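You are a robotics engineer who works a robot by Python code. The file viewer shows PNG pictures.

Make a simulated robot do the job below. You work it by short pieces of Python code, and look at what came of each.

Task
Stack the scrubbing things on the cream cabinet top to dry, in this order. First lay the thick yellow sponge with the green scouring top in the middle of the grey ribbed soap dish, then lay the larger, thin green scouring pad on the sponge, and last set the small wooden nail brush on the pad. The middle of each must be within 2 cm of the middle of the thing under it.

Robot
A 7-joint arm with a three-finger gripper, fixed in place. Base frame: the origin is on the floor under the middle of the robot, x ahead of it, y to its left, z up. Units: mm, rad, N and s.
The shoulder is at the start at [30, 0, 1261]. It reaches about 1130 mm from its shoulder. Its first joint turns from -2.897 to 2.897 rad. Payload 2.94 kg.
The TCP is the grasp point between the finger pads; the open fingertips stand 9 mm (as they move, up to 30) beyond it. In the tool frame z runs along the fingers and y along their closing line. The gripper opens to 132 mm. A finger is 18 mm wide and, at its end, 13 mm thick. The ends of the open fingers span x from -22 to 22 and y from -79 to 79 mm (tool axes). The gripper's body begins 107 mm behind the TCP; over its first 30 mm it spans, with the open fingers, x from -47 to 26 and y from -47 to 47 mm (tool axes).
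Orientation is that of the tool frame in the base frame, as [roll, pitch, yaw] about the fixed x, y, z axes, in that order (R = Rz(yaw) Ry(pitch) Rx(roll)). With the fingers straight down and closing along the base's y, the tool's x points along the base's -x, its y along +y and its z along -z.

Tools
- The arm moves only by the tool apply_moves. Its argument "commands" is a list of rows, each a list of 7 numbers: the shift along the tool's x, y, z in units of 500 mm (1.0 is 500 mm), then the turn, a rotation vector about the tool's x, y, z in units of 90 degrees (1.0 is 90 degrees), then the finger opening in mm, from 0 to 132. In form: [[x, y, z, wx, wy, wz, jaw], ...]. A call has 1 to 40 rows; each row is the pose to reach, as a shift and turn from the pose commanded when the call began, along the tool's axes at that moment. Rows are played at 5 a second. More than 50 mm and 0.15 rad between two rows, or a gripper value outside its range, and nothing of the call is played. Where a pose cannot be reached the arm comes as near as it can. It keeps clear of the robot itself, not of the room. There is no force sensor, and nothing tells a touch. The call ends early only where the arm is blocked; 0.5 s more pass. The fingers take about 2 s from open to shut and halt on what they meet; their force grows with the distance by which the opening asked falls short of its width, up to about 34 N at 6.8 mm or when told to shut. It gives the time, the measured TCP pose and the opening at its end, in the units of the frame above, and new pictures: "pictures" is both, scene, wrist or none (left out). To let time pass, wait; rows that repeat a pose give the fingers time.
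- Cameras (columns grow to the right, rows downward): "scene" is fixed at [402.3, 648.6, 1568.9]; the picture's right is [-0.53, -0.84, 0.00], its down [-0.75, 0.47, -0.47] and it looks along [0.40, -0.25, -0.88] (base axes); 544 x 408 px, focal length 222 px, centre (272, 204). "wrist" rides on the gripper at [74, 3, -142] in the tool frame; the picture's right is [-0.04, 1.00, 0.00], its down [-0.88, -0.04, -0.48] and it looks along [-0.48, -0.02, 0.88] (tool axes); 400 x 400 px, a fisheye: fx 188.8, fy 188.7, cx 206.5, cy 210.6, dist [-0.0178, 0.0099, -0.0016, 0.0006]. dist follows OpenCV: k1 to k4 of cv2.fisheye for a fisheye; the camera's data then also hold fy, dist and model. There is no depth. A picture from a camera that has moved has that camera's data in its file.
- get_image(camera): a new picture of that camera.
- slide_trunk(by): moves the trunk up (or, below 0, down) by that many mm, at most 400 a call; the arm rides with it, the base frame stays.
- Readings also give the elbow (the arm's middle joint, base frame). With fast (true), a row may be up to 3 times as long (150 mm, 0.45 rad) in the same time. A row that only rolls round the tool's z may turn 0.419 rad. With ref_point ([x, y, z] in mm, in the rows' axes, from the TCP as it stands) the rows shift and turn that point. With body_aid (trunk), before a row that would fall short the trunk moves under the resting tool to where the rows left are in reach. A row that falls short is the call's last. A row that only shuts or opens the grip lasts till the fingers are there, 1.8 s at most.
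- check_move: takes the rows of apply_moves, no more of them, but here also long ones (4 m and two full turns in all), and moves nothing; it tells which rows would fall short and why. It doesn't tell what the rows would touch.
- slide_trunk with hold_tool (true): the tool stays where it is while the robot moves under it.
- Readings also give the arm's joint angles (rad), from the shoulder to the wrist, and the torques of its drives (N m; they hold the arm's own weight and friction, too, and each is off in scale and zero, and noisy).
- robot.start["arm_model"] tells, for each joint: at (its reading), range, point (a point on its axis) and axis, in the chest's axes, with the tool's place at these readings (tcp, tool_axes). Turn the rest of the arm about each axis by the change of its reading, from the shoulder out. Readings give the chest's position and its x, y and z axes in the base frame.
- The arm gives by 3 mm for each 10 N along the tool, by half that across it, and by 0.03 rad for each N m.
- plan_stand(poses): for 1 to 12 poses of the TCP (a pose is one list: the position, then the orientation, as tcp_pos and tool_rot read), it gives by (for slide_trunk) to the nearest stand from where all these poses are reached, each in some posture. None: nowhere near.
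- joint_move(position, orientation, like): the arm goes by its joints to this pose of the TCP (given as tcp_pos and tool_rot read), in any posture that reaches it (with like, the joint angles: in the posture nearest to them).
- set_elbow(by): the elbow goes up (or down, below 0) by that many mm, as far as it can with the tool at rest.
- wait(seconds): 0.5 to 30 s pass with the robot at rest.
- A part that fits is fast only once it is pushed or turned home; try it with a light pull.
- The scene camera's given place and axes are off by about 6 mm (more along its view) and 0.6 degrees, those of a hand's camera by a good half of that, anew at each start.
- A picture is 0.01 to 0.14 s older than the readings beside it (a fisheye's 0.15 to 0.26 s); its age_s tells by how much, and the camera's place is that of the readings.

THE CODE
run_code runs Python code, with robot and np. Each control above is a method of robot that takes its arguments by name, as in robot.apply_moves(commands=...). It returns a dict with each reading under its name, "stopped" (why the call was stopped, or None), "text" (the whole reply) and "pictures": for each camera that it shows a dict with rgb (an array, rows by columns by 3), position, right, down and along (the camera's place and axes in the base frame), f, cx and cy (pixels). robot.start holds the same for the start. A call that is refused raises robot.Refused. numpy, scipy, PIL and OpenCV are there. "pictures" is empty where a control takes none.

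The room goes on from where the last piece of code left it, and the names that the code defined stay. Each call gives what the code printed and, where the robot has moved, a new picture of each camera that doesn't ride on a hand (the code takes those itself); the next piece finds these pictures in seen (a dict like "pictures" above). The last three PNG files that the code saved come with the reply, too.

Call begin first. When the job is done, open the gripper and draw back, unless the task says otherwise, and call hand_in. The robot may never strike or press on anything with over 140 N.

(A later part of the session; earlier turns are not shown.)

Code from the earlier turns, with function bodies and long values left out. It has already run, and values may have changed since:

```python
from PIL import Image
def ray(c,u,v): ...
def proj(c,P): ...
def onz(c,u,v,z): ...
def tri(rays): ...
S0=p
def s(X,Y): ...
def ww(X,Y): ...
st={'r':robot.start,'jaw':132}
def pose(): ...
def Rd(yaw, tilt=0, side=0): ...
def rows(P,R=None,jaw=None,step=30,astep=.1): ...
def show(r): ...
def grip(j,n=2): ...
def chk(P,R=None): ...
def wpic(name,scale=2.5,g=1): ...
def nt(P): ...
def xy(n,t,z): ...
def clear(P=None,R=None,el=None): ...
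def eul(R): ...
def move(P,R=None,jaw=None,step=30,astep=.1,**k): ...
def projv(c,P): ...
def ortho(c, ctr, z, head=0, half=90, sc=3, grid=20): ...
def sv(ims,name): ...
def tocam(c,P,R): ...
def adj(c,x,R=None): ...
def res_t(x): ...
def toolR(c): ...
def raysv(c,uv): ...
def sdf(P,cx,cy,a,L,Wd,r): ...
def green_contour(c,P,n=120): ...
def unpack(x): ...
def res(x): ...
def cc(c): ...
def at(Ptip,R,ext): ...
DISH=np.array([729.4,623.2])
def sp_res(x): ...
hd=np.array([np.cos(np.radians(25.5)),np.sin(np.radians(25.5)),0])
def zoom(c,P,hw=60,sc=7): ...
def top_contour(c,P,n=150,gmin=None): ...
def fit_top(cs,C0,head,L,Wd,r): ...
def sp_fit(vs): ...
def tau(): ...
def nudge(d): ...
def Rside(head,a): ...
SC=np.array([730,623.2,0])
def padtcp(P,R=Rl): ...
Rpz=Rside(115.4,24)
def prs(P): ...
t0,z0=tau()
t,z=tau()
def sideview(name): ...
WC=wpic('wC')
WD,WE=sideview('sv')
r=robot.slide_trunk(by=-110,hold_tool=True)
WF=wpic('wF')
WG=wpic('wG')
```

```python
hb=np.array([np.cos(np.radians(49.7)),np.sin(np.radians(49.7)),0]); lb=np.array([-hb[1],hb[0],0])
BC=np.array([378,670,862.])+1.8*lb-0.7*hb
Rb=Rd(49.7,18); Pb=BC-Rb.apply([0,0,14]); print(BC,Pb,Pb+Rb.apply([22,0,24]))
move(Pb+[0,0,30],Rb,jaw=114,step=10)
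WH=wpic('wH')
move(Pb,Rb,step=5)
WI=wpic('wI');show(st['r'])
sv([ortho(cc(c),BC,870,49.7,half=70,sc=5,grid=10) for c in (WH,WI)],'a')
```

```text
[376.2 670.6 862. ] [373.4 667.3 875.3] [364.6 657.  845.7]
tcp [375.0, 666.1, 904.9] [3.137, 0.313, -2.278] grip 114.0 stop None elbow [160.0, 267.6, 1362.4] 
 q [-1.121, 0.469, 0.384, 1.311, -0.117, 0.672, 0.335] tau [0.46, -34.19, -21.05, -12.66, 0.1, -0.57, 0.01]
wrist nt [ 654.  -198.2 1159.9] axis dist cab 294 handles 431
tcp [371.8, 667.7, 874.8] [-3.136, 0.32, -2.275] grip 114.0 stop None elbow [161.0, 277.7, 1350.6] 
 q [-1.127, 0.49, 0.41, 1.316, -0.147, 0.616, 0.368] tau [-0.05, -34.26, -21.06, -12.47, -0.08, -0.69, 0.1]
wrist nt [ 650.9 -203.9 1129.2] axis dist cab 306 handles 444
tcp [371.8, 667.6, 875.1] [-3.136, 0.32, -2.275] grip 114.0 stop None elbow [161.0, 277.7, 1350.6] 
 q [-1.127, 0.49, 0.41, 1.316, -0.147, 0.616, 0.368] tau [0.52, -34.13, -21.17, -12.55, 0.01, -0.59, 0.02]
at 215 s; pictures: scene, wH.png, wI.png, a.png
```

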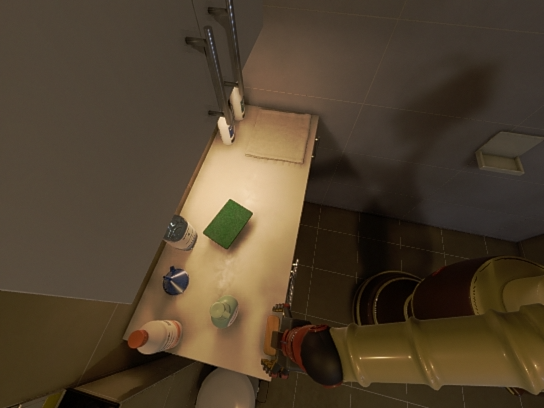

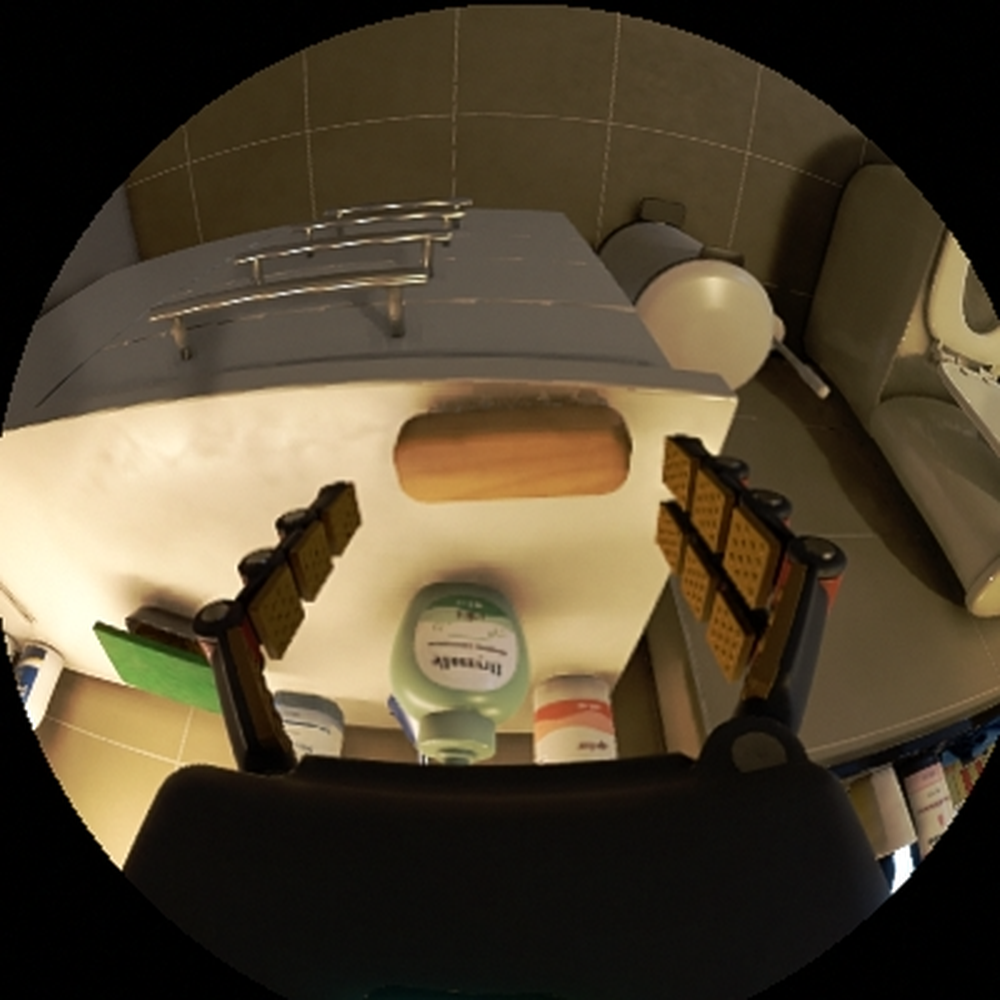

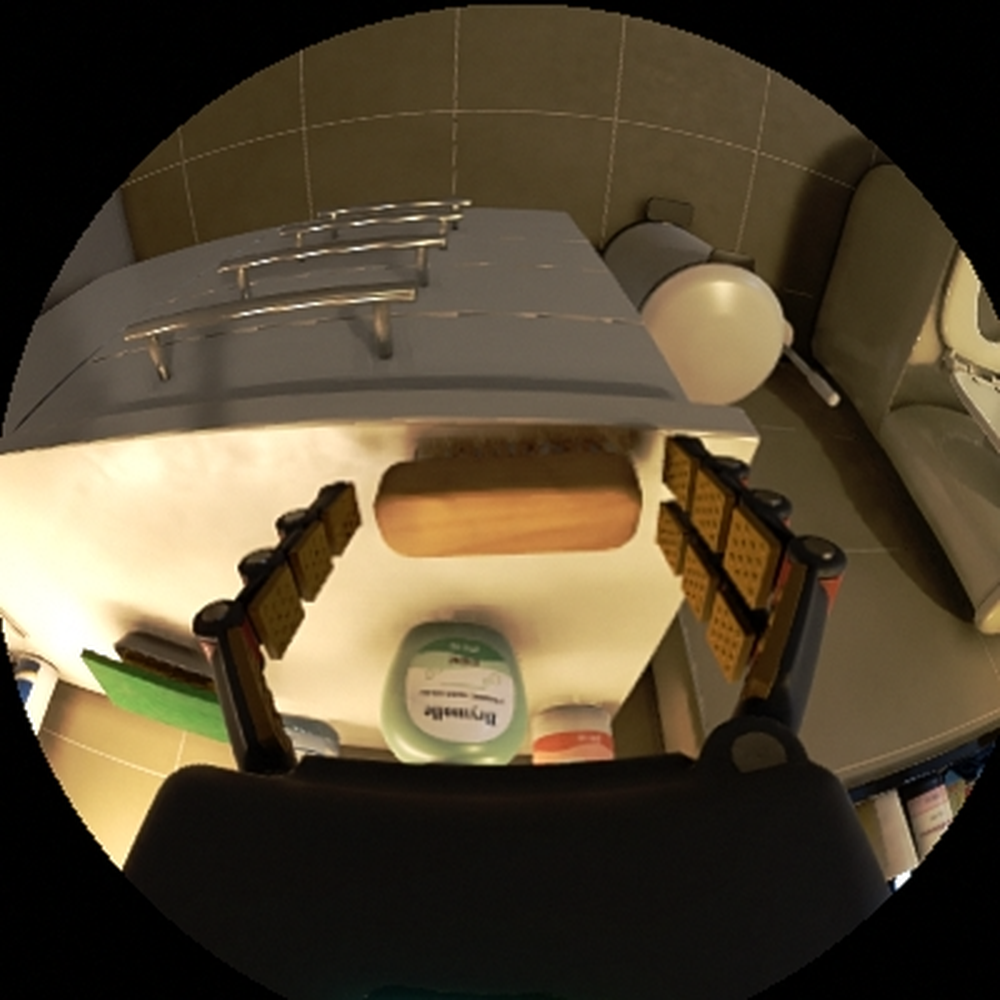

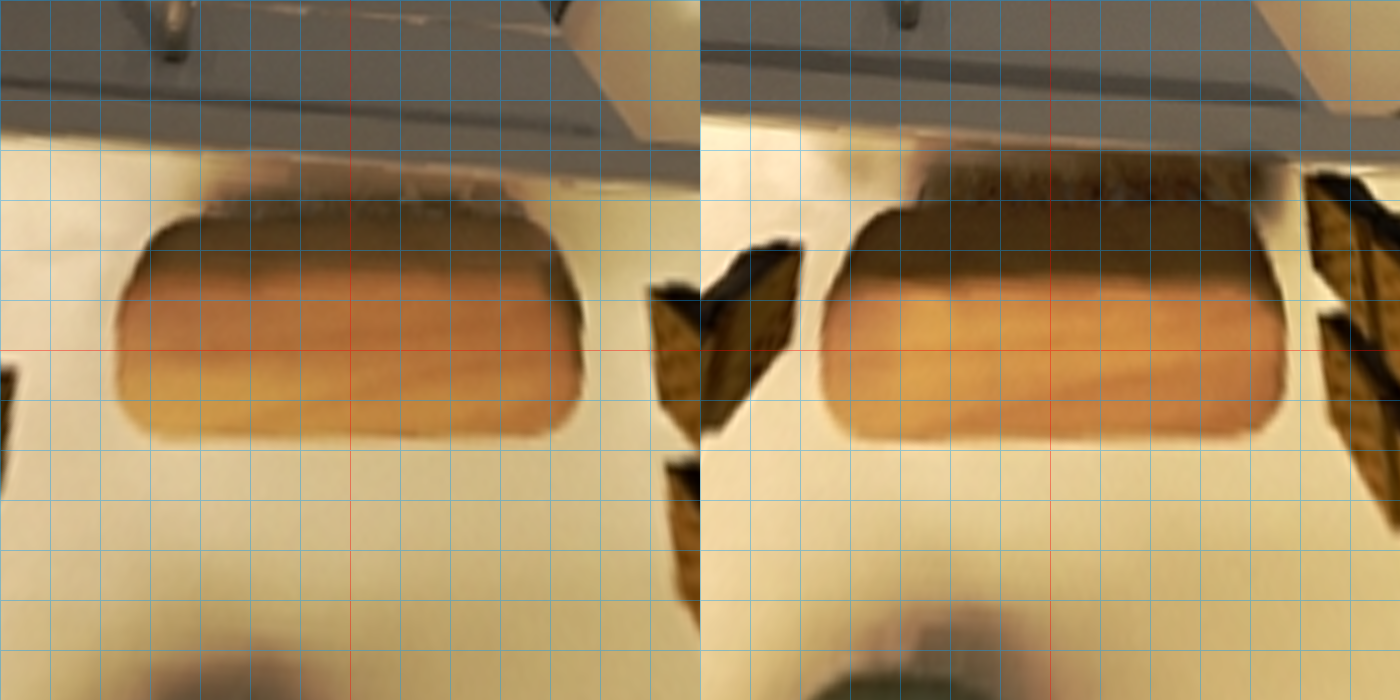

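```python
nudge(1.0*hb)
grip(100,2);grip(87,4)
Gb=pose(); print(*tau())
WJ=wpic('wJ')
move(pose()[0]+[0,0,8],Rb,step=3)
move(pose()[0]+[0,0,10]+15*hb,Rb,step=5)
WK=wpic('wK')
sv([np.array(Image.fromarray(c['rgb']).crop((120,130,290,250)).resize((850,600),Image.LANCZOS)) for c in (WJ,WK)],'a')
```

```text
tcp [372.9, 666.8, 874.6] [-3.137, 0.318, -2.277] grip 100.2 stop None elbow [160.8, 277.6, 1350.6] 
 q [-1.126, 0.492, 0.408, 1.312, -0.145, 0.618, 0.365] tau [0.02, -34.72, -21.31, -12.62, -0.02, -0.63, 0.05]
tcp [372.8, 667.1, 874.7] [-3.137, 0.316, -2.277] grip 94.8 stop None elbow [162.6, 275.4, 1349.8] 
 q [-1.126, 0.496, 0.407, 1.311, -0.141, 0.623, 0.363] tau [0.49, -33.62, -21.15, -12.16, -0.07, -0.65, 0.07]
[  0.3 -34.1 -20.9 -12.3  -0.   -0.6   0. ] [372.9 667.1 874.7]
tcp [373.1, 668.7, 881.9] [-3.139, 0.315, -2.276] grip 94.8 stop None elbow [163.5, 277.9, 1349.4] 
 q [-1.126, 0.49, 0.401, 1.307, -0.14, 0.637, 0.36] tau [0.76, -35.47, -21.35, -12.79, -0.02, -0.71, 0.03]
wrist nt [ 653.8 -203.1 1136.7] axis dist cab 301 handles 440
tcp [383.7, 679.6, 891.4] [3.135, 0.311, -2.272] grip 94.8 stop None elbow [166.0, 280.1, 1350.7] 
 q [-1.115, 0.518, 0.377, 1.265, -0.108, 0.674, 0.318] tau [-0.22, -36.2, -21.43, -12.99, -0.13, -0.68, 0.11]
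wrist nt [ 670.3 -200.6 1146.5] axis dist cab 283 handles 427
at 222 s; pictures: scene, wJ.png, wK.png, a.png
```

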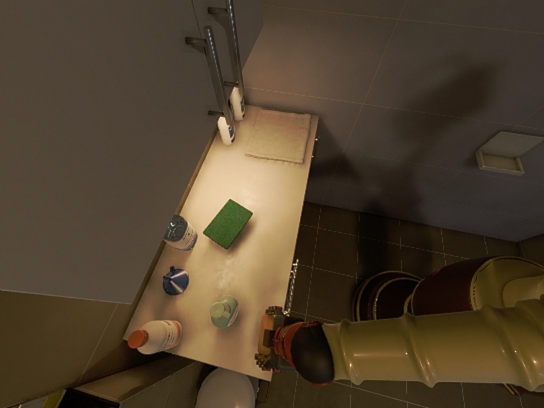

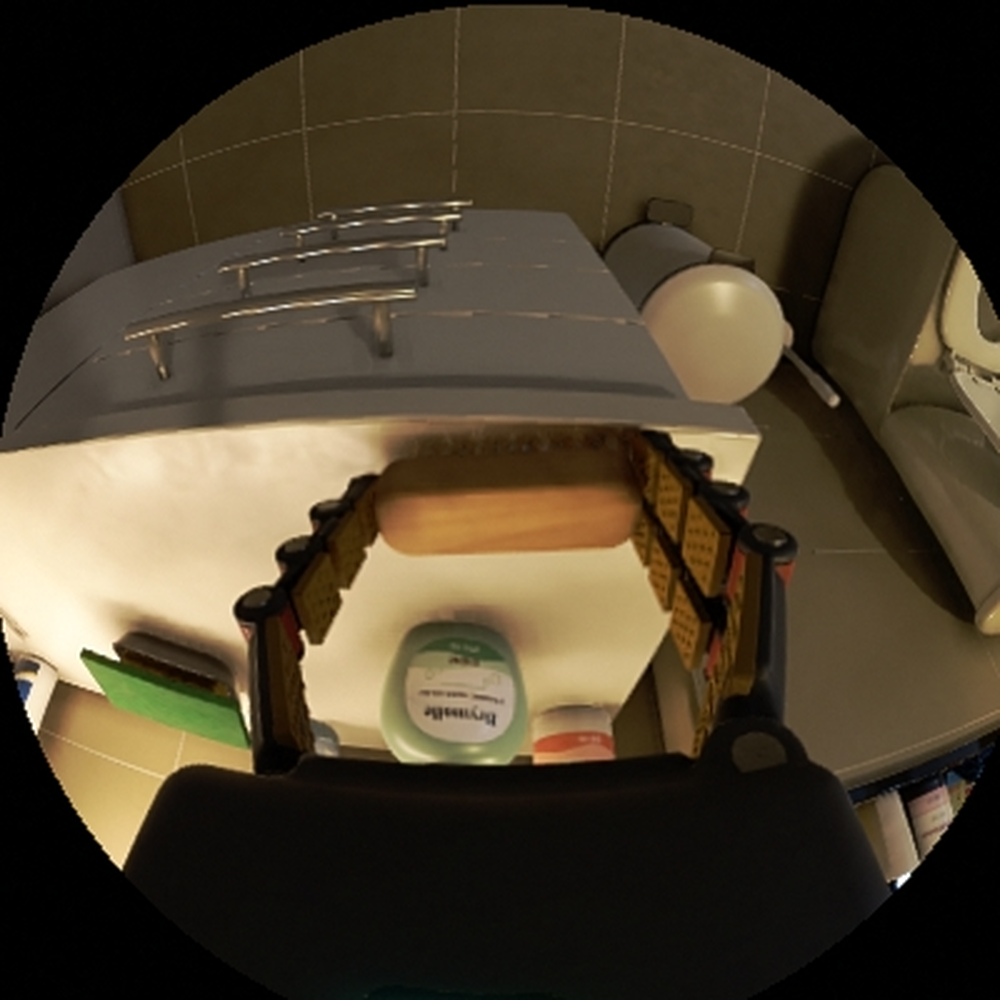

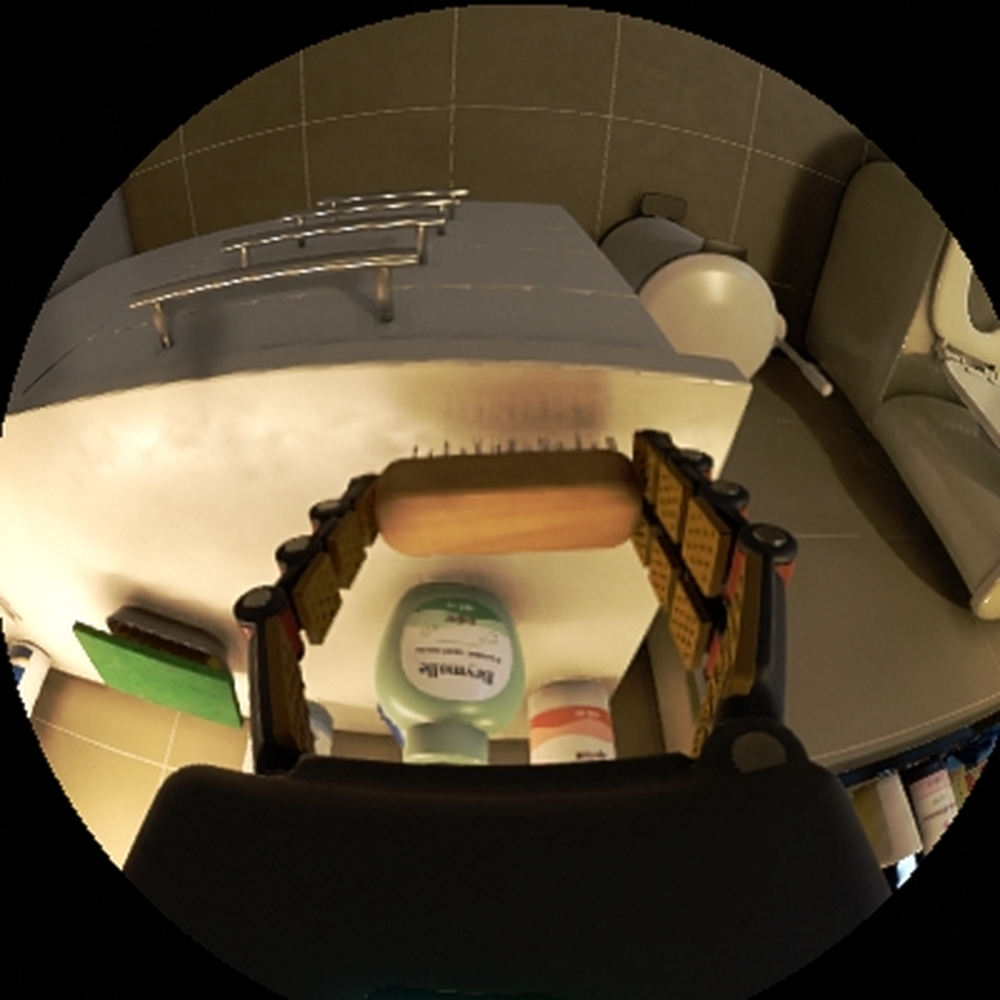

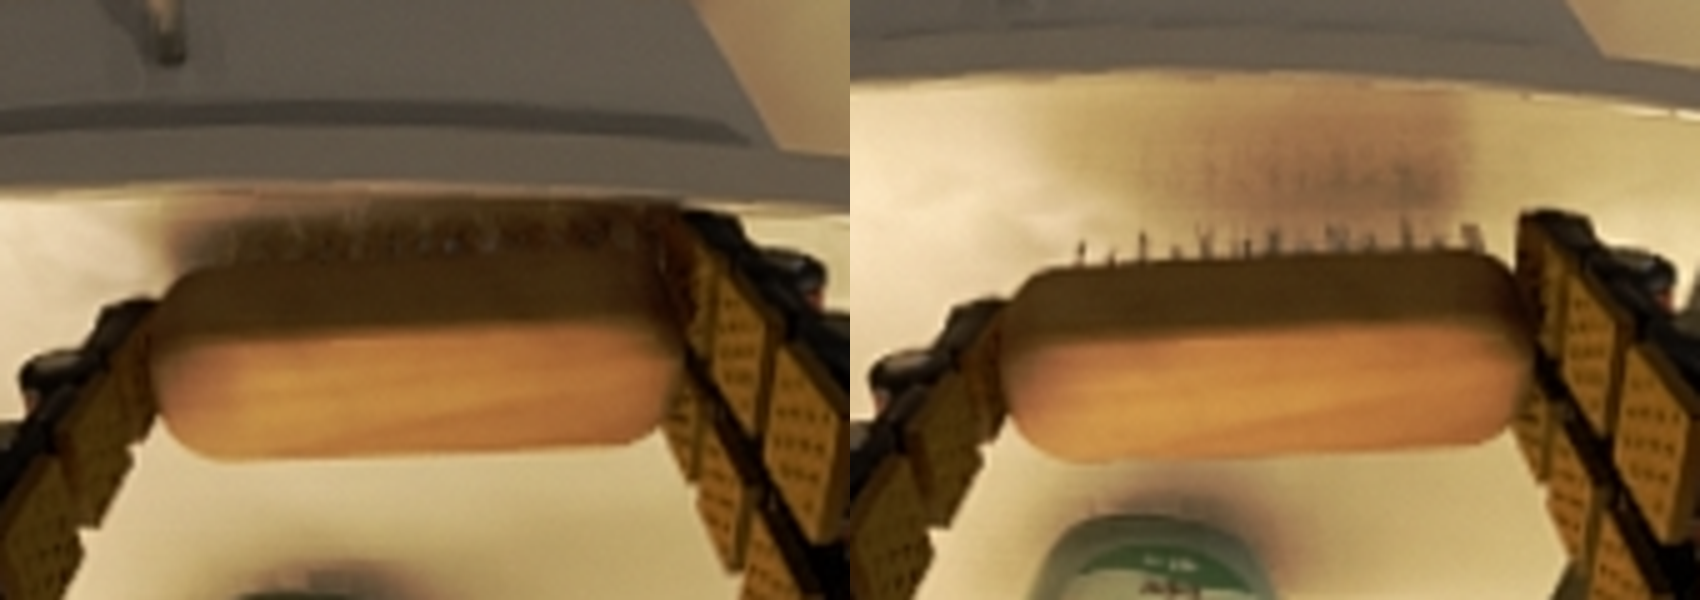

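```python
Bt=Gb[1].inv().apply(np.r_[BC[:2]+0.3*hb[:2],840]-Gb[0]); print('brush bottom in tool',Bt)
move(xy(752,-200,940),Rb,step=12)
move(xy(765,-40,950),Rd(42,18),step=20)
Rk=Rd(25.2,20.5)
def btcp(P): return np.array(P,float)-Rk.apply(Bt)
PC=np.array([727.3,622.4,0])
move(btcp(PC-130*hd+[0,0,925]),Rk,step=15)
WL=wpic('wL')
for z in (905,889): clear(btcp(PC+[0,0,z]),Rk); chk(btcp(PC+[0,0,z]),Rk)
Sx=robot.get_image(camera='scene')['pictures']['scene']
sv([ortho(S0,DISH,861,25.5,half=100,sc=3,grid=10),ortho(Sx,DISH,889,25.5,half=100,sc=3,grid=10),ortho(cc(WL),DISH,889,25.5,half=100,sc=3,grid=10)],'a')
```

```text
brush bottom in tool [ 5.9 -0.1 34.6]
tcp [389.8, 672.8, 941.8] [-3.138, 0.311, -2.276] grip 94.8 stop None elbow [163.4, 262.9, 1364.1] 
 q [-1.105, 0.476, 0.344, 1.26, -0.11, 0.754, 0.307] tau [0.28, -34.1, -21.87, -13.22, -0.04, -0.66, 0.04]
wrist nt [ 669.5 -194.5 1196.9] axis dist cab 268 handles 414
tcp [513.2, 570.2, 949.6] [3.141, 0.318, -2.4] grip 94.8 stop None elbow [206.1, 216.8, 1380.1] 
 q [-0.881, 0.421, 0.36, 1.312, -0.063, 0.728, 0.182] tau [-0.06, -33.72, -21.64, -13.33, 0.06, -0.62, 0.05]
wrist nt [ 682.4  -43.8 1204.2] axis dist cab 253 handles 288
tcp [602.6, 562.5, 959.7] [3.14, 0.363, -2.703] grip 94.8 stop None elbow [247.2, 230.0, 1351.5] 
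 q [-0.82, 0.553, 0.305, 1.143, -0.185, 0.805, 0.49] tau [0.56, -35.92, -22.37, -13.86, 0.04, -0.7, 0.01]
wrist nt [ 734.2   -3.6 1210.2] axis dist cab 200 handles 220
wrist nt [ 859.9   40.  1190.5] axis dist cab 89 handles 126
every row is in reach
wrist nt [ 859.9   40.  1174.5] axis dist cab 95 handles 133
every row is in reach
at 228 s; pictures: scene, wL.png, a.png
```

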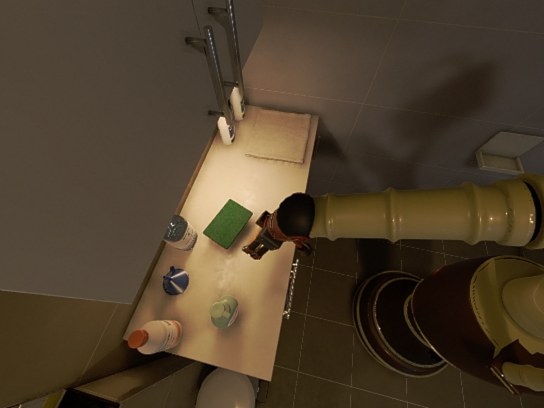

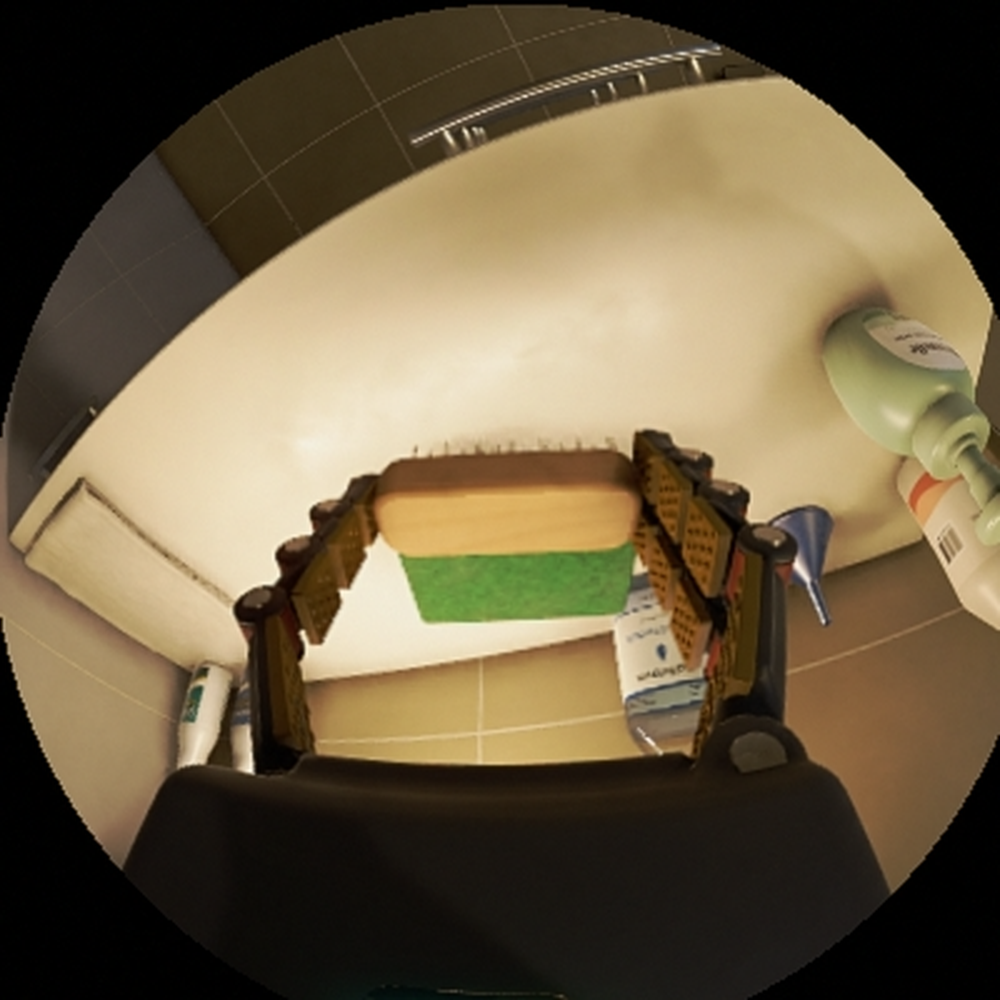

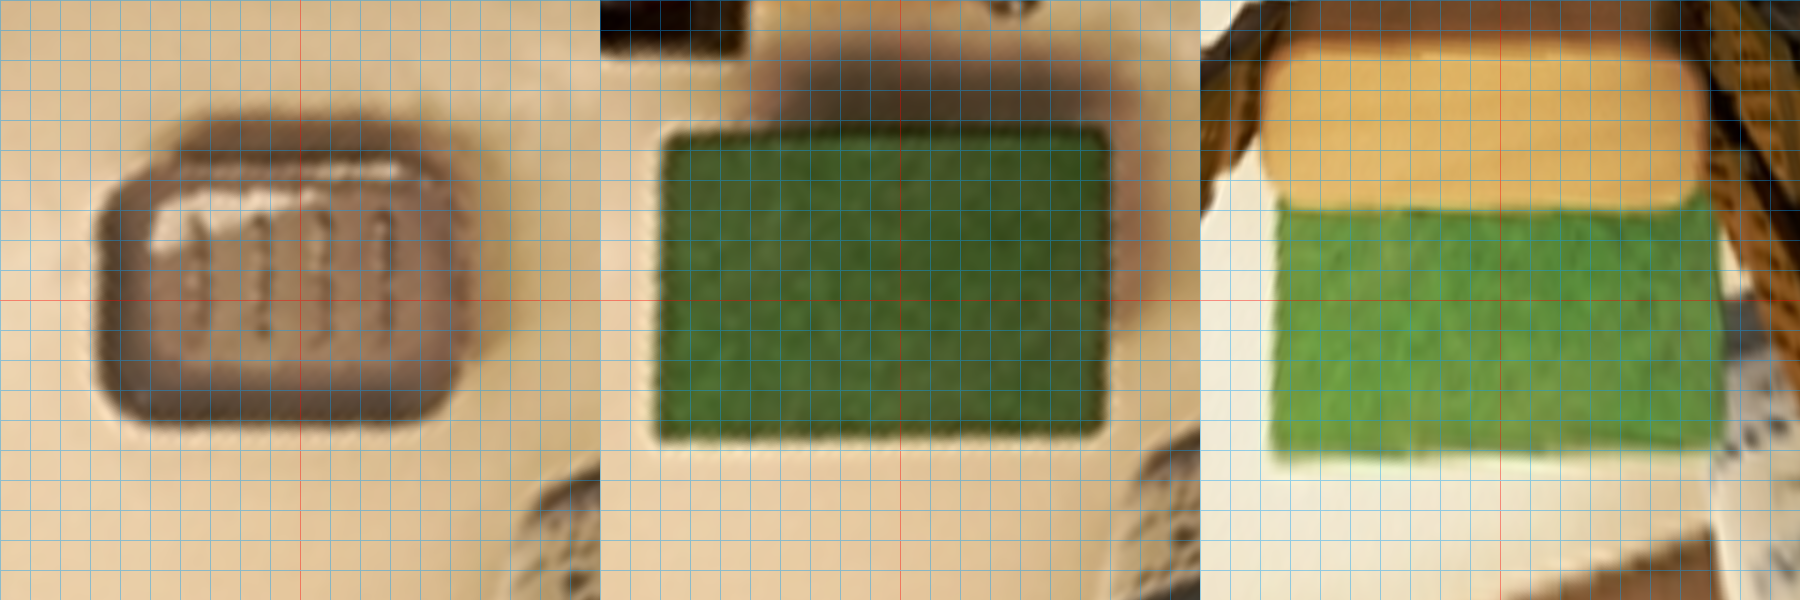

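```python
move(btcp(PC-30*hd+[0,0,910]),Rk,step=12)
move(btcp(PC+[0,0,903]),Rk,step=6)
WM=wpic('wM'); t0,z0=tau(); print(t0,z0+Rk.apply(Bt))
move(btcp(PC+[0,0,892]),Rk,step=3)
pics=[]
for i in range(3):
    t,z=tau(); print(i,t-t0,z+Rk.apply(Bt)); pics.append(robot.get_image(camera='wrist')['pictures']['wrist'])
    if t[1]-t0[1]>2 or (z+Rk.apply(Bt))[2]<888.6 or i==2: break
    nudge([0,0,-1.8])
sv([np.array(Image.fromarray(c['rgb']).crop((110,130,300,260)).resize((760,520),Image.LANCZOS)) for c in (WM,pics[-1])],'a')
```

```text
tcp [694.9, 607.1, 946.3] [3.141, 0.364, -2.704] grip 94.8 stop None elbow [311.2, 272.4, 1261.5] 
 q [-0.775, 0.902, 0.145, 0.761, -0.141, 0.988, 0.396] tau [0.29, -42.14, -23.97, -14.72, -0.12, -0.67, 0.02]
wrist nt [ 830.9   29.7 1196.7] axis dist cab 114 handles 143
tcp [722.9, 619.9, 935.1] [3.136, 0.348, -2.706] grip 94.8 stop None elbow [330.1, 288.5, 1207.1] 
 q [-0.759, 1.075, 0.054, 0.578, -0.117, 1.094, 0.361] tau [0.09, -45.4, -23.85, -14.36, -0.23, -0.82, 0.06]
wrist nt [ 863.1   42.9 1187. ] axis dist cab 87 handles 124
[  0.3 -45.5 -24.4 -14.6  -0.1  -0.8   0.1] [728.9 623.  900.6]
tcp [719.3, 619.2, 925.9] [-3.138, 0.358, -2.7] grip 94.8 stop None elbow [329.3, 287.2, 1216.8] 
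 q [-0.764, 1.051, 0.08, 0.613, -0.133, 1.052, 0.368] tau [-0.04, -45.19, -23.87, -14.23, -0.18, -0.72, 0.13]
wrist nt [ 858.4   38.2 1176.9] axis dist cab 95 handles 133
0 [ 0.1  0.5  0.2  0.1 -0.   0.1 -0. ] [725.1 621.9 891.2]
1 [ 0.   1.5  1.   0.5  0.   0.1 -0. ] [725.1 620.9 891. ]
2 [-0.   3.4  2.2  1.5  0.   0.3 -0. ] [725.5 622.7 890.3]
at 239 s; pictures: scene, wM.png, a.png
```

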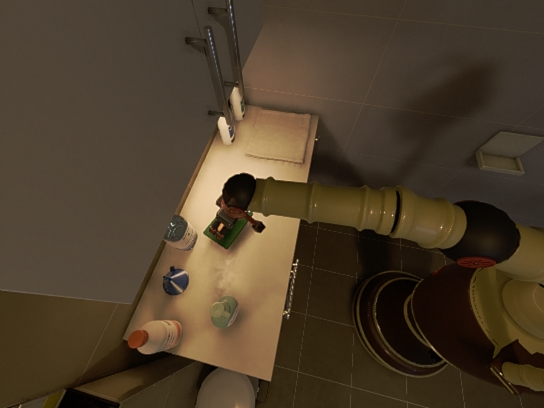

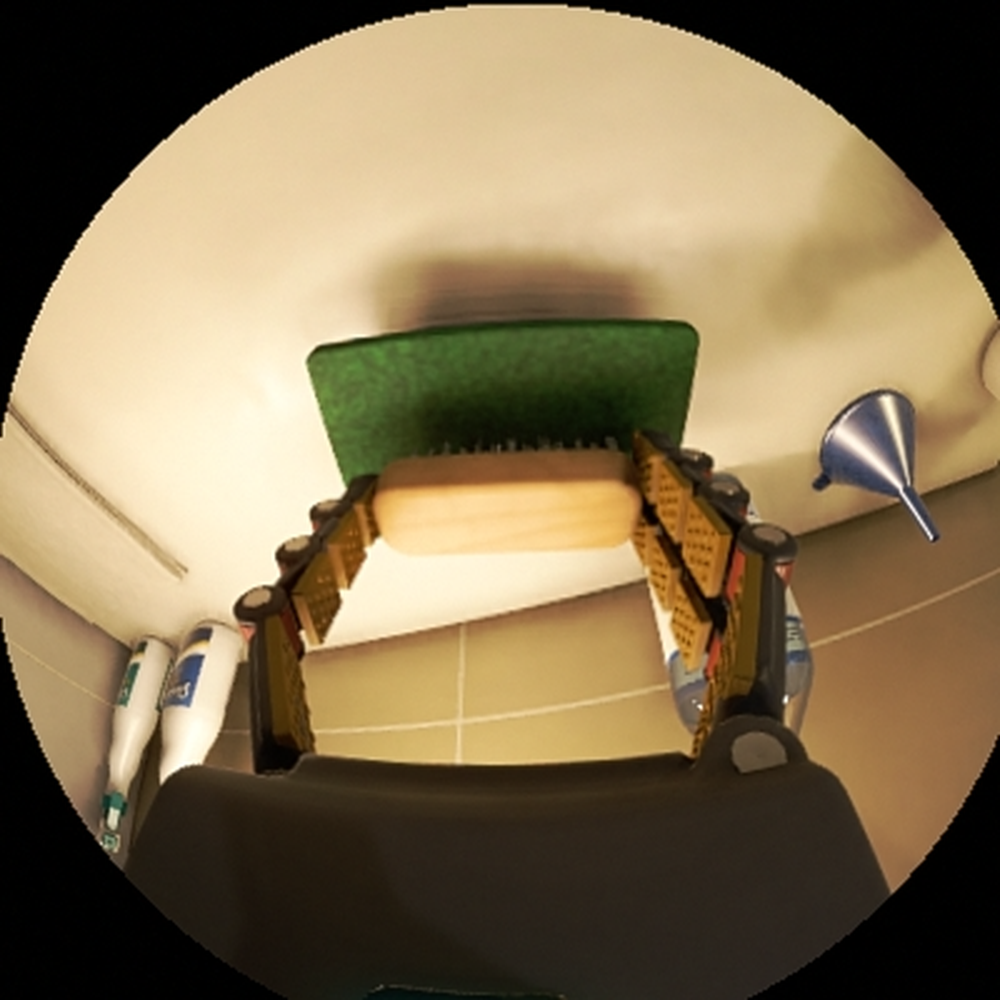

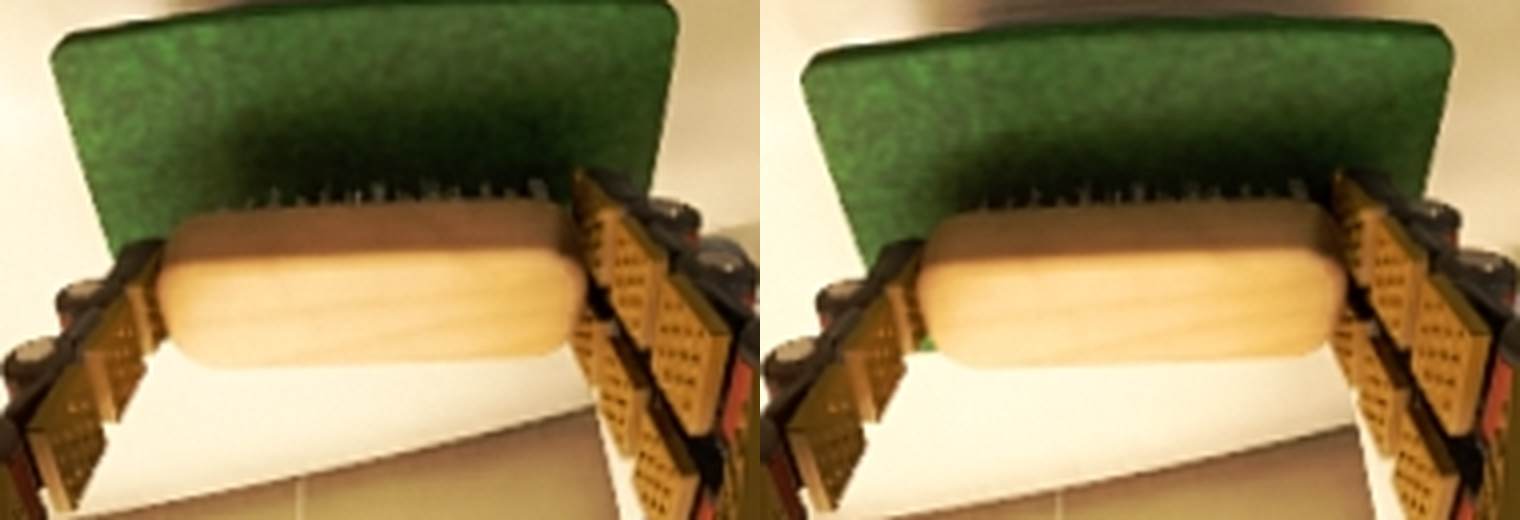

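```python
nudge([0,0,1.6]); t,z=tau(); print(t-t0,z+Rk.apply(Bt))
grip(98,3);grip(104,2);grip(122,3)
WN=wpic('wN')
move(pose()[0]+[0,0,22]-8*hd,Rd(25.2,22),step=6)
move(pose()[0]+[0,0,15]-70*hd,Rd(25.2,20),step=12)
WO=wpic('wO')
```

```text
[-0.   2.4  1.6  1.1  0.1  0.2 -0. ] [724.9 621.  890.4]
tcp [719.2, 618.3, 924.6] [-3.138, 0.358, -2.698] grip 97.4 stop None elbow [326.9, 287.4, 1212.4] 
 q [-0.764, 1.052, 0.08, 0.613, -0.133, 1.052, 0.368] tau [0.21, -44.38, -24.25, -14.56, -0.13, -0.64, 0.06]
tcp [720.7, 618.7, 924.5] [-3.136, 0.358, -2.697] grip 103.9 stop None elbow [328.0, 285.9, 1214.5] 
 q [-0.764, 1.058, 0.077, 0.607, -0.131, 1.058, 0.368] tau [0.46, -45.19, -23.68, -14.02, -0.14, -0.78, 0.09]
tcp [720.2, 618.6, 924.3] [-3.136, 0.356, -2.697] grip 121.2 stop None elbow [328.0, 285.9, 1214.5] 
 q [-0.764, 1.058, 0.077, 0.607, -0.131, 1.059, 0.368] tau [0.27, -45.08, -23.7, -14.24, -0.13, -0.66, 0.1]
tcp [711.8, 615.1, 946.8] [3.138, 0.387, -2.703] grip 121.2 stop None elbow [319.8, 278.9, 1243.7] 
 q [-0.766, 0.965, 0.115, 0.688, -0.138, 1.0, 0.38] tau [0.3, -43.16, -24.38, -14.61, 0.01, -0.69, 0.04]
wrist nt [ 842.8   34.9 1195. ] axis dist cab 104 handles 134
tcp [648.7, 585.2, 961.2] [3.141, 0.346, -2.702] grip 121.2 stop None elbow [276.4, 251.9, 1311.3] 
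 q [-0.794, 0.717, 0.227, 0.948, -0.148, 0.92, 0.424] tau [0.8, -39.45, -23.01, -13.82, -0.02, -0.64, 0.03]
wrist nt [ 786.9   14.2 1213.3] axis dist cab 151 handles 174
at 249 s; pictures: scene, wN.png, wO.png
```

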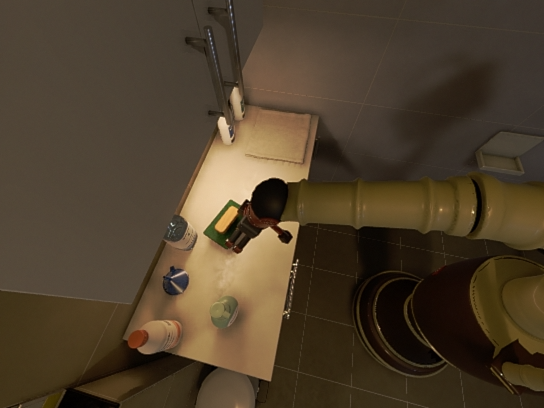

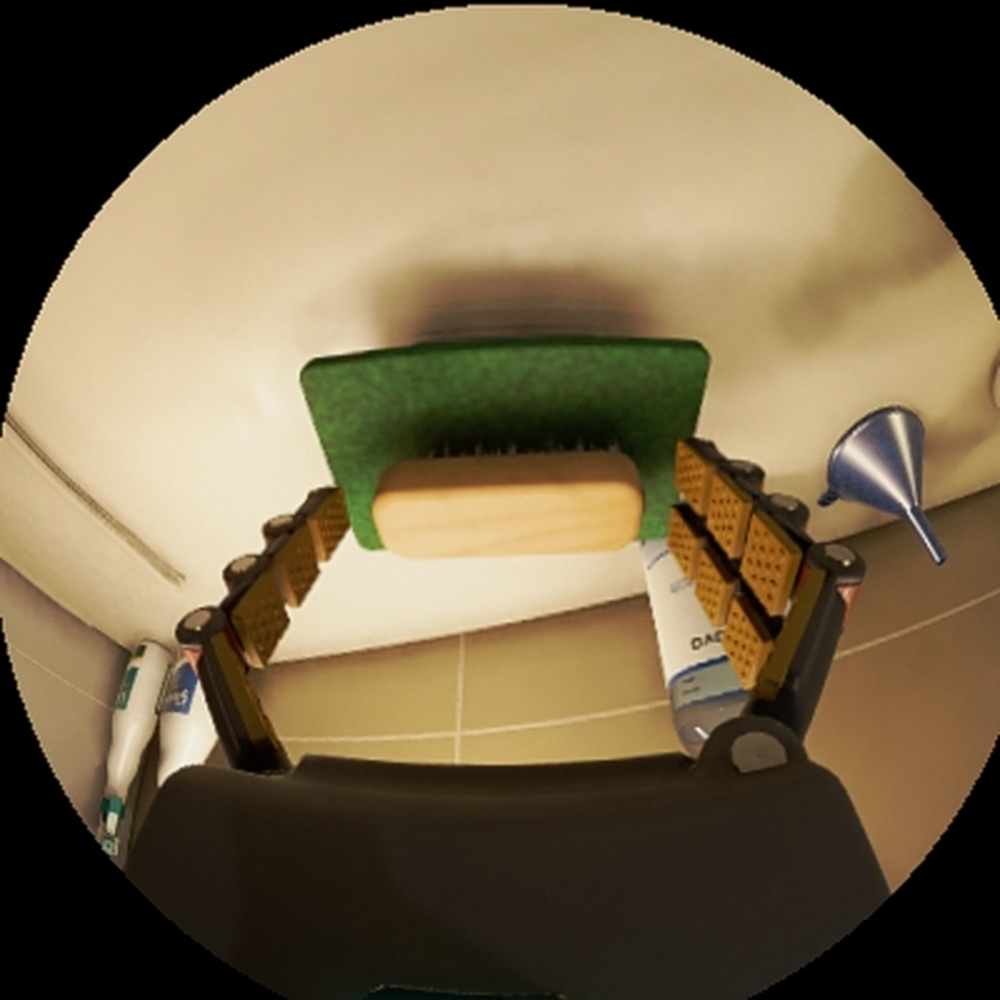

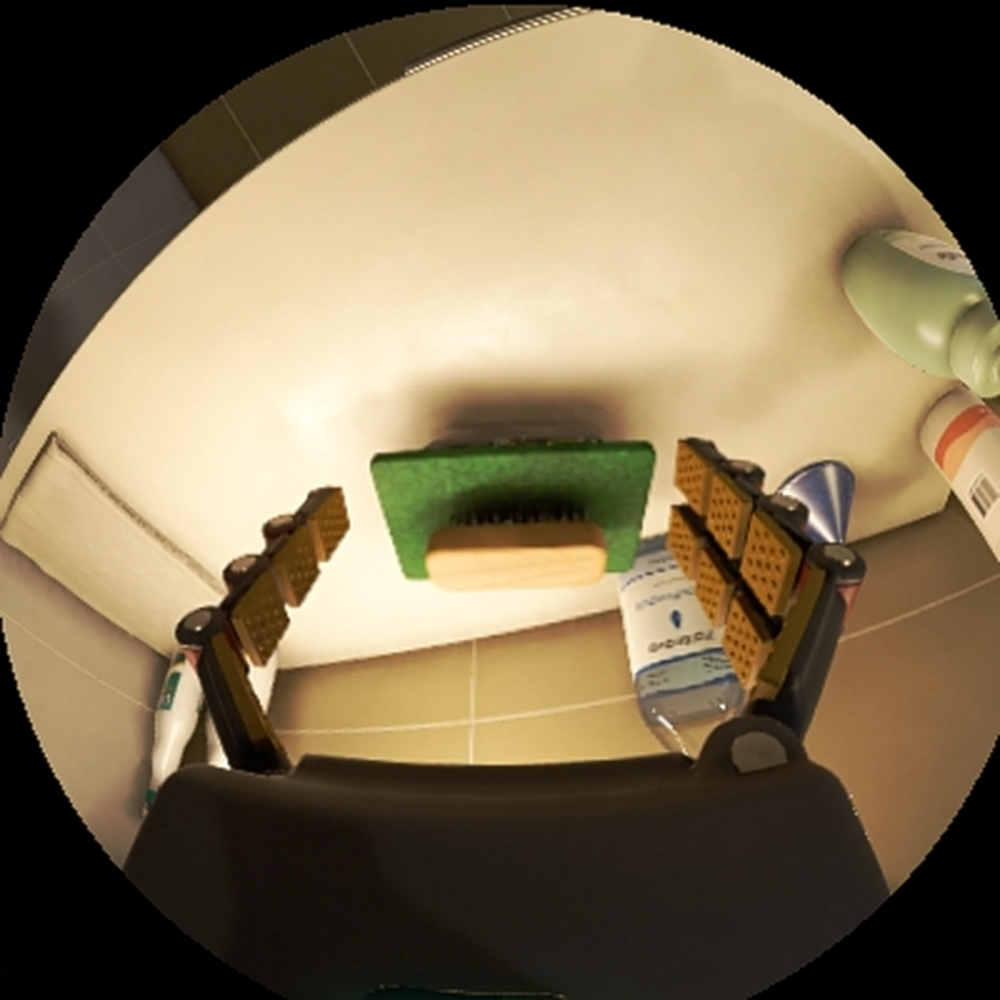

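```python
move(xy(800,60,975),Rd(55,18),step=20)
WP,WQ=sideview('fv')
st['r']=robot.wait(seconds=10)
WR=robot.get_image(camera='wrist')['pictures']['wrist']
sv([zoom(cc(c),np.r_[DISH,885],50,8)[::-1,::-1] for c in (WQ,WR)],'a')
move(xy(840,205,950),Rd(105,35),step=15,astep=.08)
move(xy(720,120,1020),Rd(70,12),step=25,astep=.08,jaw=132)
move([430,400,1060],Rd(45,0),step=25)
Sf=robot.get_image(camera='scene')['pictures']['scene']
sv([ortho(S0,DISH,861,25.5,half=90,sc=3,grid=10),ortho(Sf,DISH,889,25.5,half=90,sc=3,grid=10),ortho(Sf,DISH,920,25.5,half=90,sc=3,grid=10)],'b')
sv([np.array(Image.fromarray(c['rgb']).crop((110,80,350,400)).resize((720,960),Image.LANCZOS)) for c in (S0,Sf)],'c')
```

```text
tcp [607.0, 523.2, 974.4] [-3.138, 0.314, -2.183] grip 121.2 stop None elbow [256.1, 194.8, 1367.2] 
 q [-0.709, 0.499, 0.311, 1.185, 0.099, 0.84, -0.305] tau [0.51, -34.52, -21.49, -13.54, 0.37, -0.66, -0.01]
wrist nt [ 717.5   72.6 1229.3] axis dist cab 212 handles 190
tcp [673.4, 488.6, 964.7] [3.14, 0.438, -1.572] grip 117.6 stop None elbow [322.3, 167.7, 1326.6] 
 q [-0.525, 0.641, 0.29, 1.014, 0.45, 1.011, -1.253] tau [0.75, -37.69, -22.71, -13.67, 0.92, -0.06, 0.06]
wrist nt [ 741.5  211.3 1207.4] axis dist cab 196 handles 156
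tcp [754.8, 448.8, 935.1] [3.136, 0.785, -1.306] grip 117.6 stop None elbow [412.5, 130.1, 1221.5] 
 q [-0.33, 0.956, 0.22, 0.712, 0.822, 1.302, -1.761] tau [-0.01, -42.29, -22.61, -13.02, 1.72, 0.47, 0.09]
wrist nt [ 758.2  381.5 1124.7] axis dist cab 208 handles 213
tcp [748.8, 473.4, 893.7] [-3.134, 1.082, -1.303] grip 117.6 stop None elbow [430.6, 125.2, 1167.2] 
 q [-0.304, 1.049, 0.284, 0.689, 1.143, 1.326, -1.972] tau [0.55, -42.78, -22.9, -13.21, 1.88, 0.81, 0.17]
wrist nt [ 745.4  399.3 1019.5] axis dist cab 281 handles 293
tcp [737.8, 450.4, 950.5] [-3.136, 0.615, -1.315] grip 117.6 stop None elbow [390.0, 143.8, 1257.2] 
 q [-0.38, 0.862, 0.229, 0.777, 0.649, 1.246, -1.653] tau [-0.06, -41.7, -22.86, -13.41, 1.41, 0.16, 0.06]
wrist nt [ 760.8  335.9 1169.4] axis dist cab 189 handles 169
tcp [595.6, 423.1, 1018.9] [-3.137, 0.209, -1.911] grip 131.5 stop None elbow [239.0, 141.1, 1402.2] 
 q [-0.597, 0.36, 0.33, 1.262, 0.141, 1.019, -0.696] tau [0.26, -31.61, -20.92, -13.8, 0.56, -0.12, -0.01]
wrist nt [ 669.6  144.8 1281.1] axis dist cab 257 handles 214
tcp [427.0, 399.2, 1062.1] [-3.14, -0.003, -2.361] grip 131.5 stop None elbow [143.4, 113.1, 1449.3] 
 q [-0.787, 0.112, 0.346, 1.501, -0.002, 1.182, 0.007] tau [0.59, -24.12, -18.4, -13.2, 0.21, 0.19, 0.03]
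wrist nt [ 585.    19.2 1330.1] axis dist cab 359 handles 336
at 275 s; pictures: scene, a.png, b.png, c.png
```

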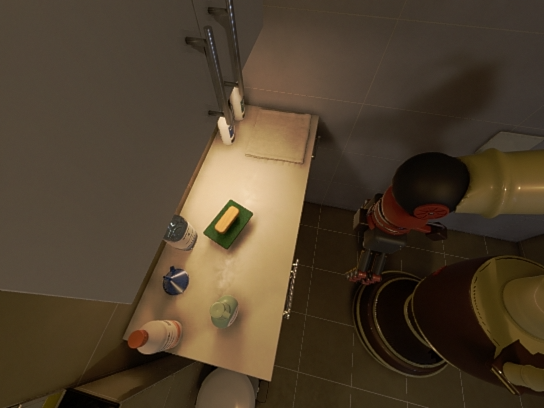

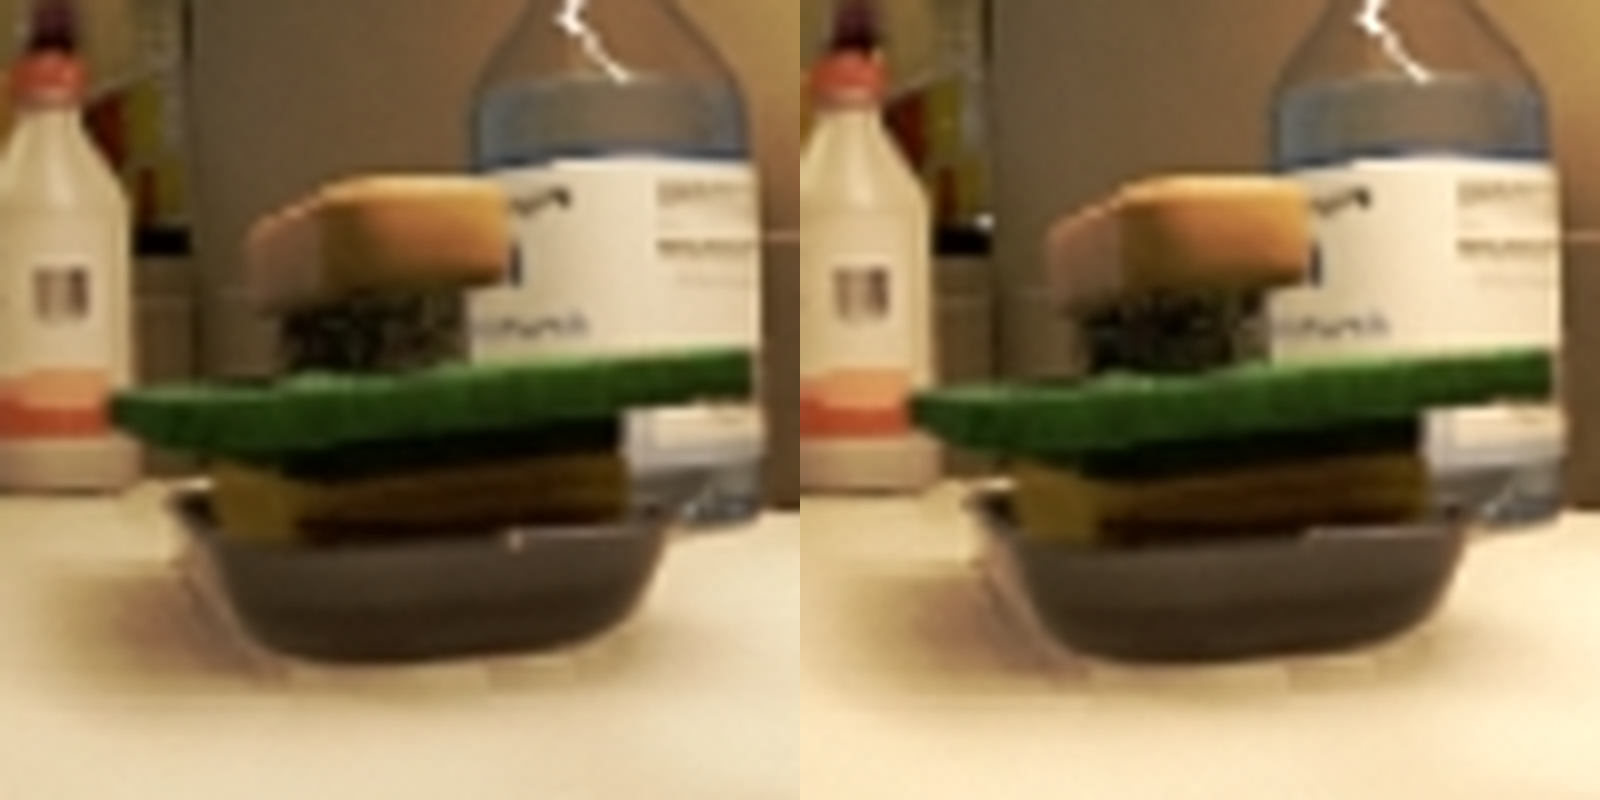

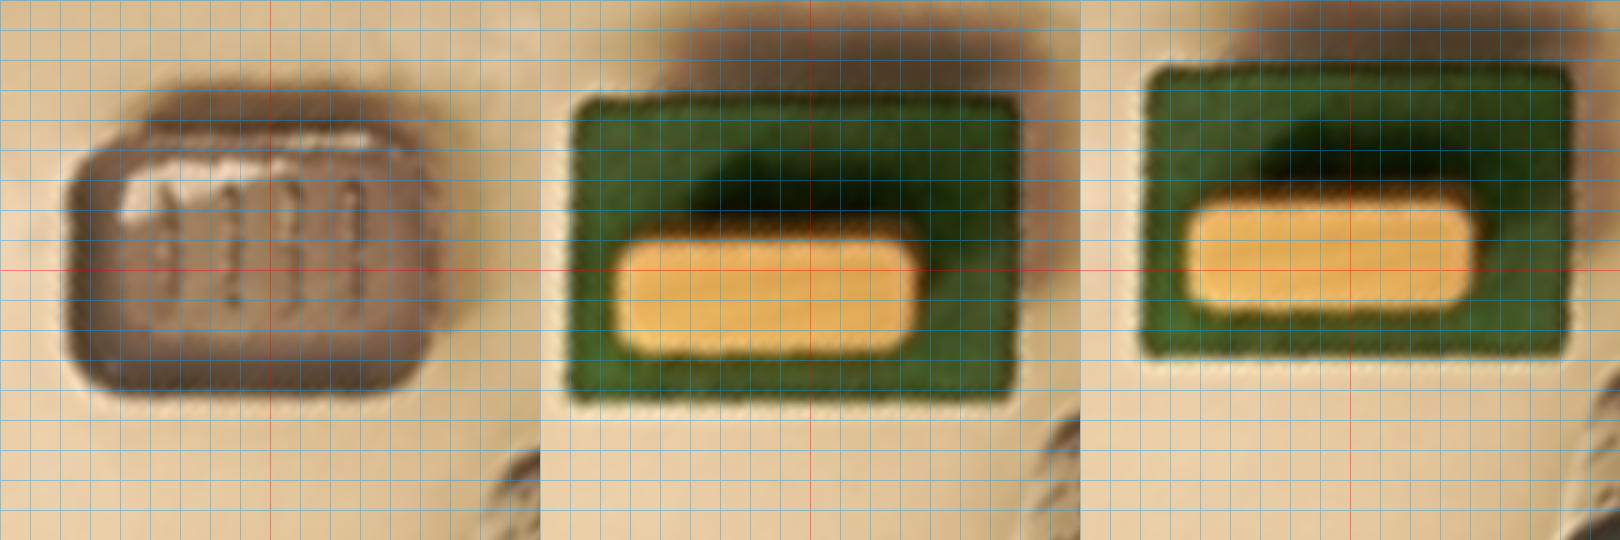

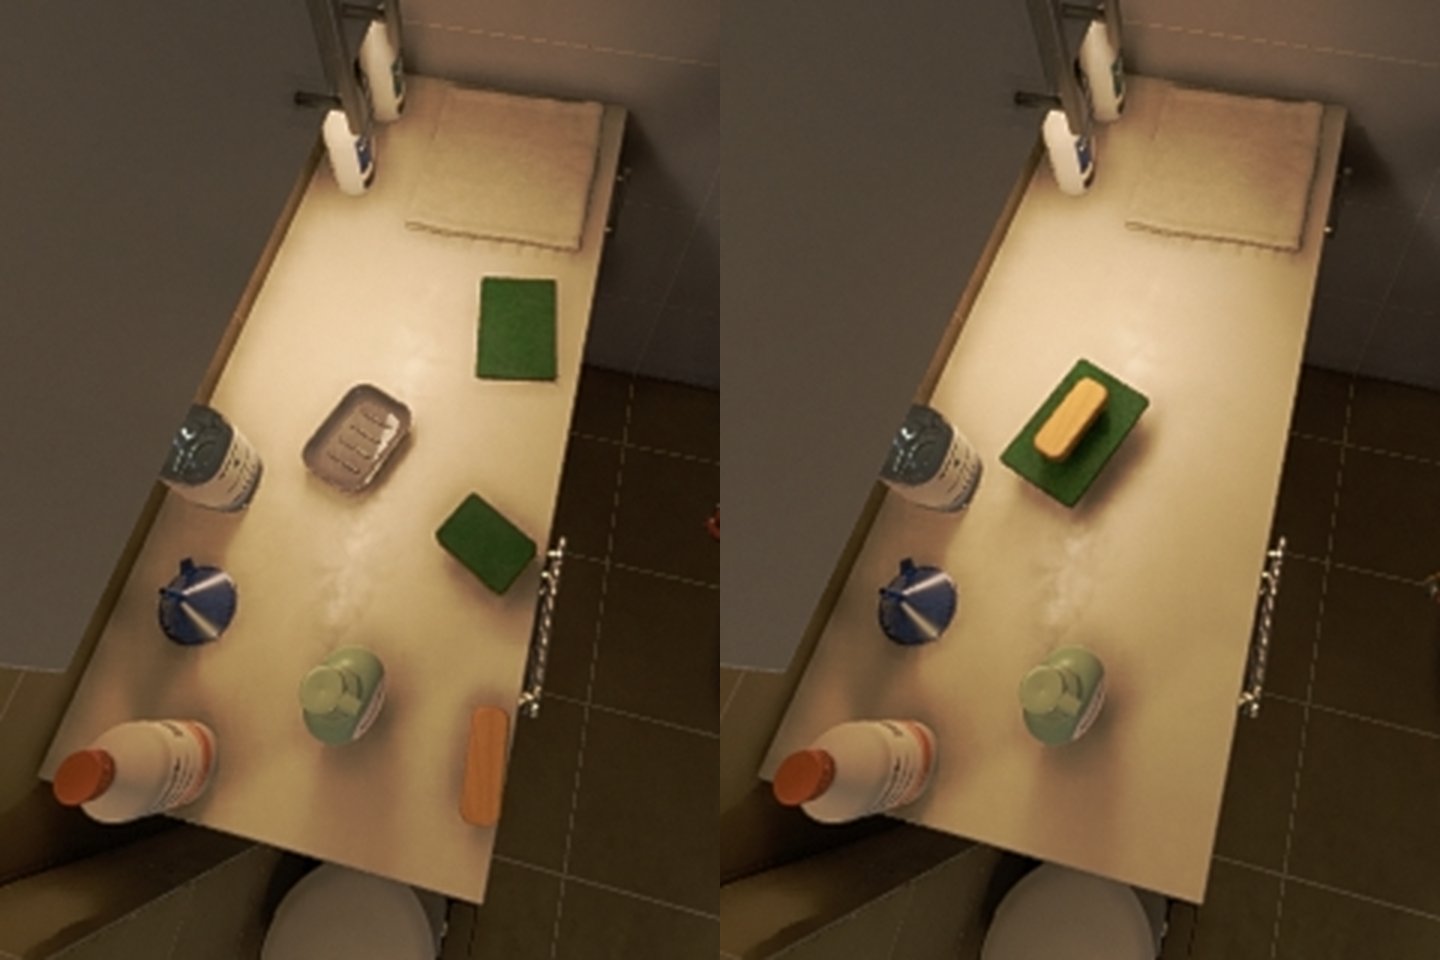

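Request:
hand_in()

```text
Handed in.
```

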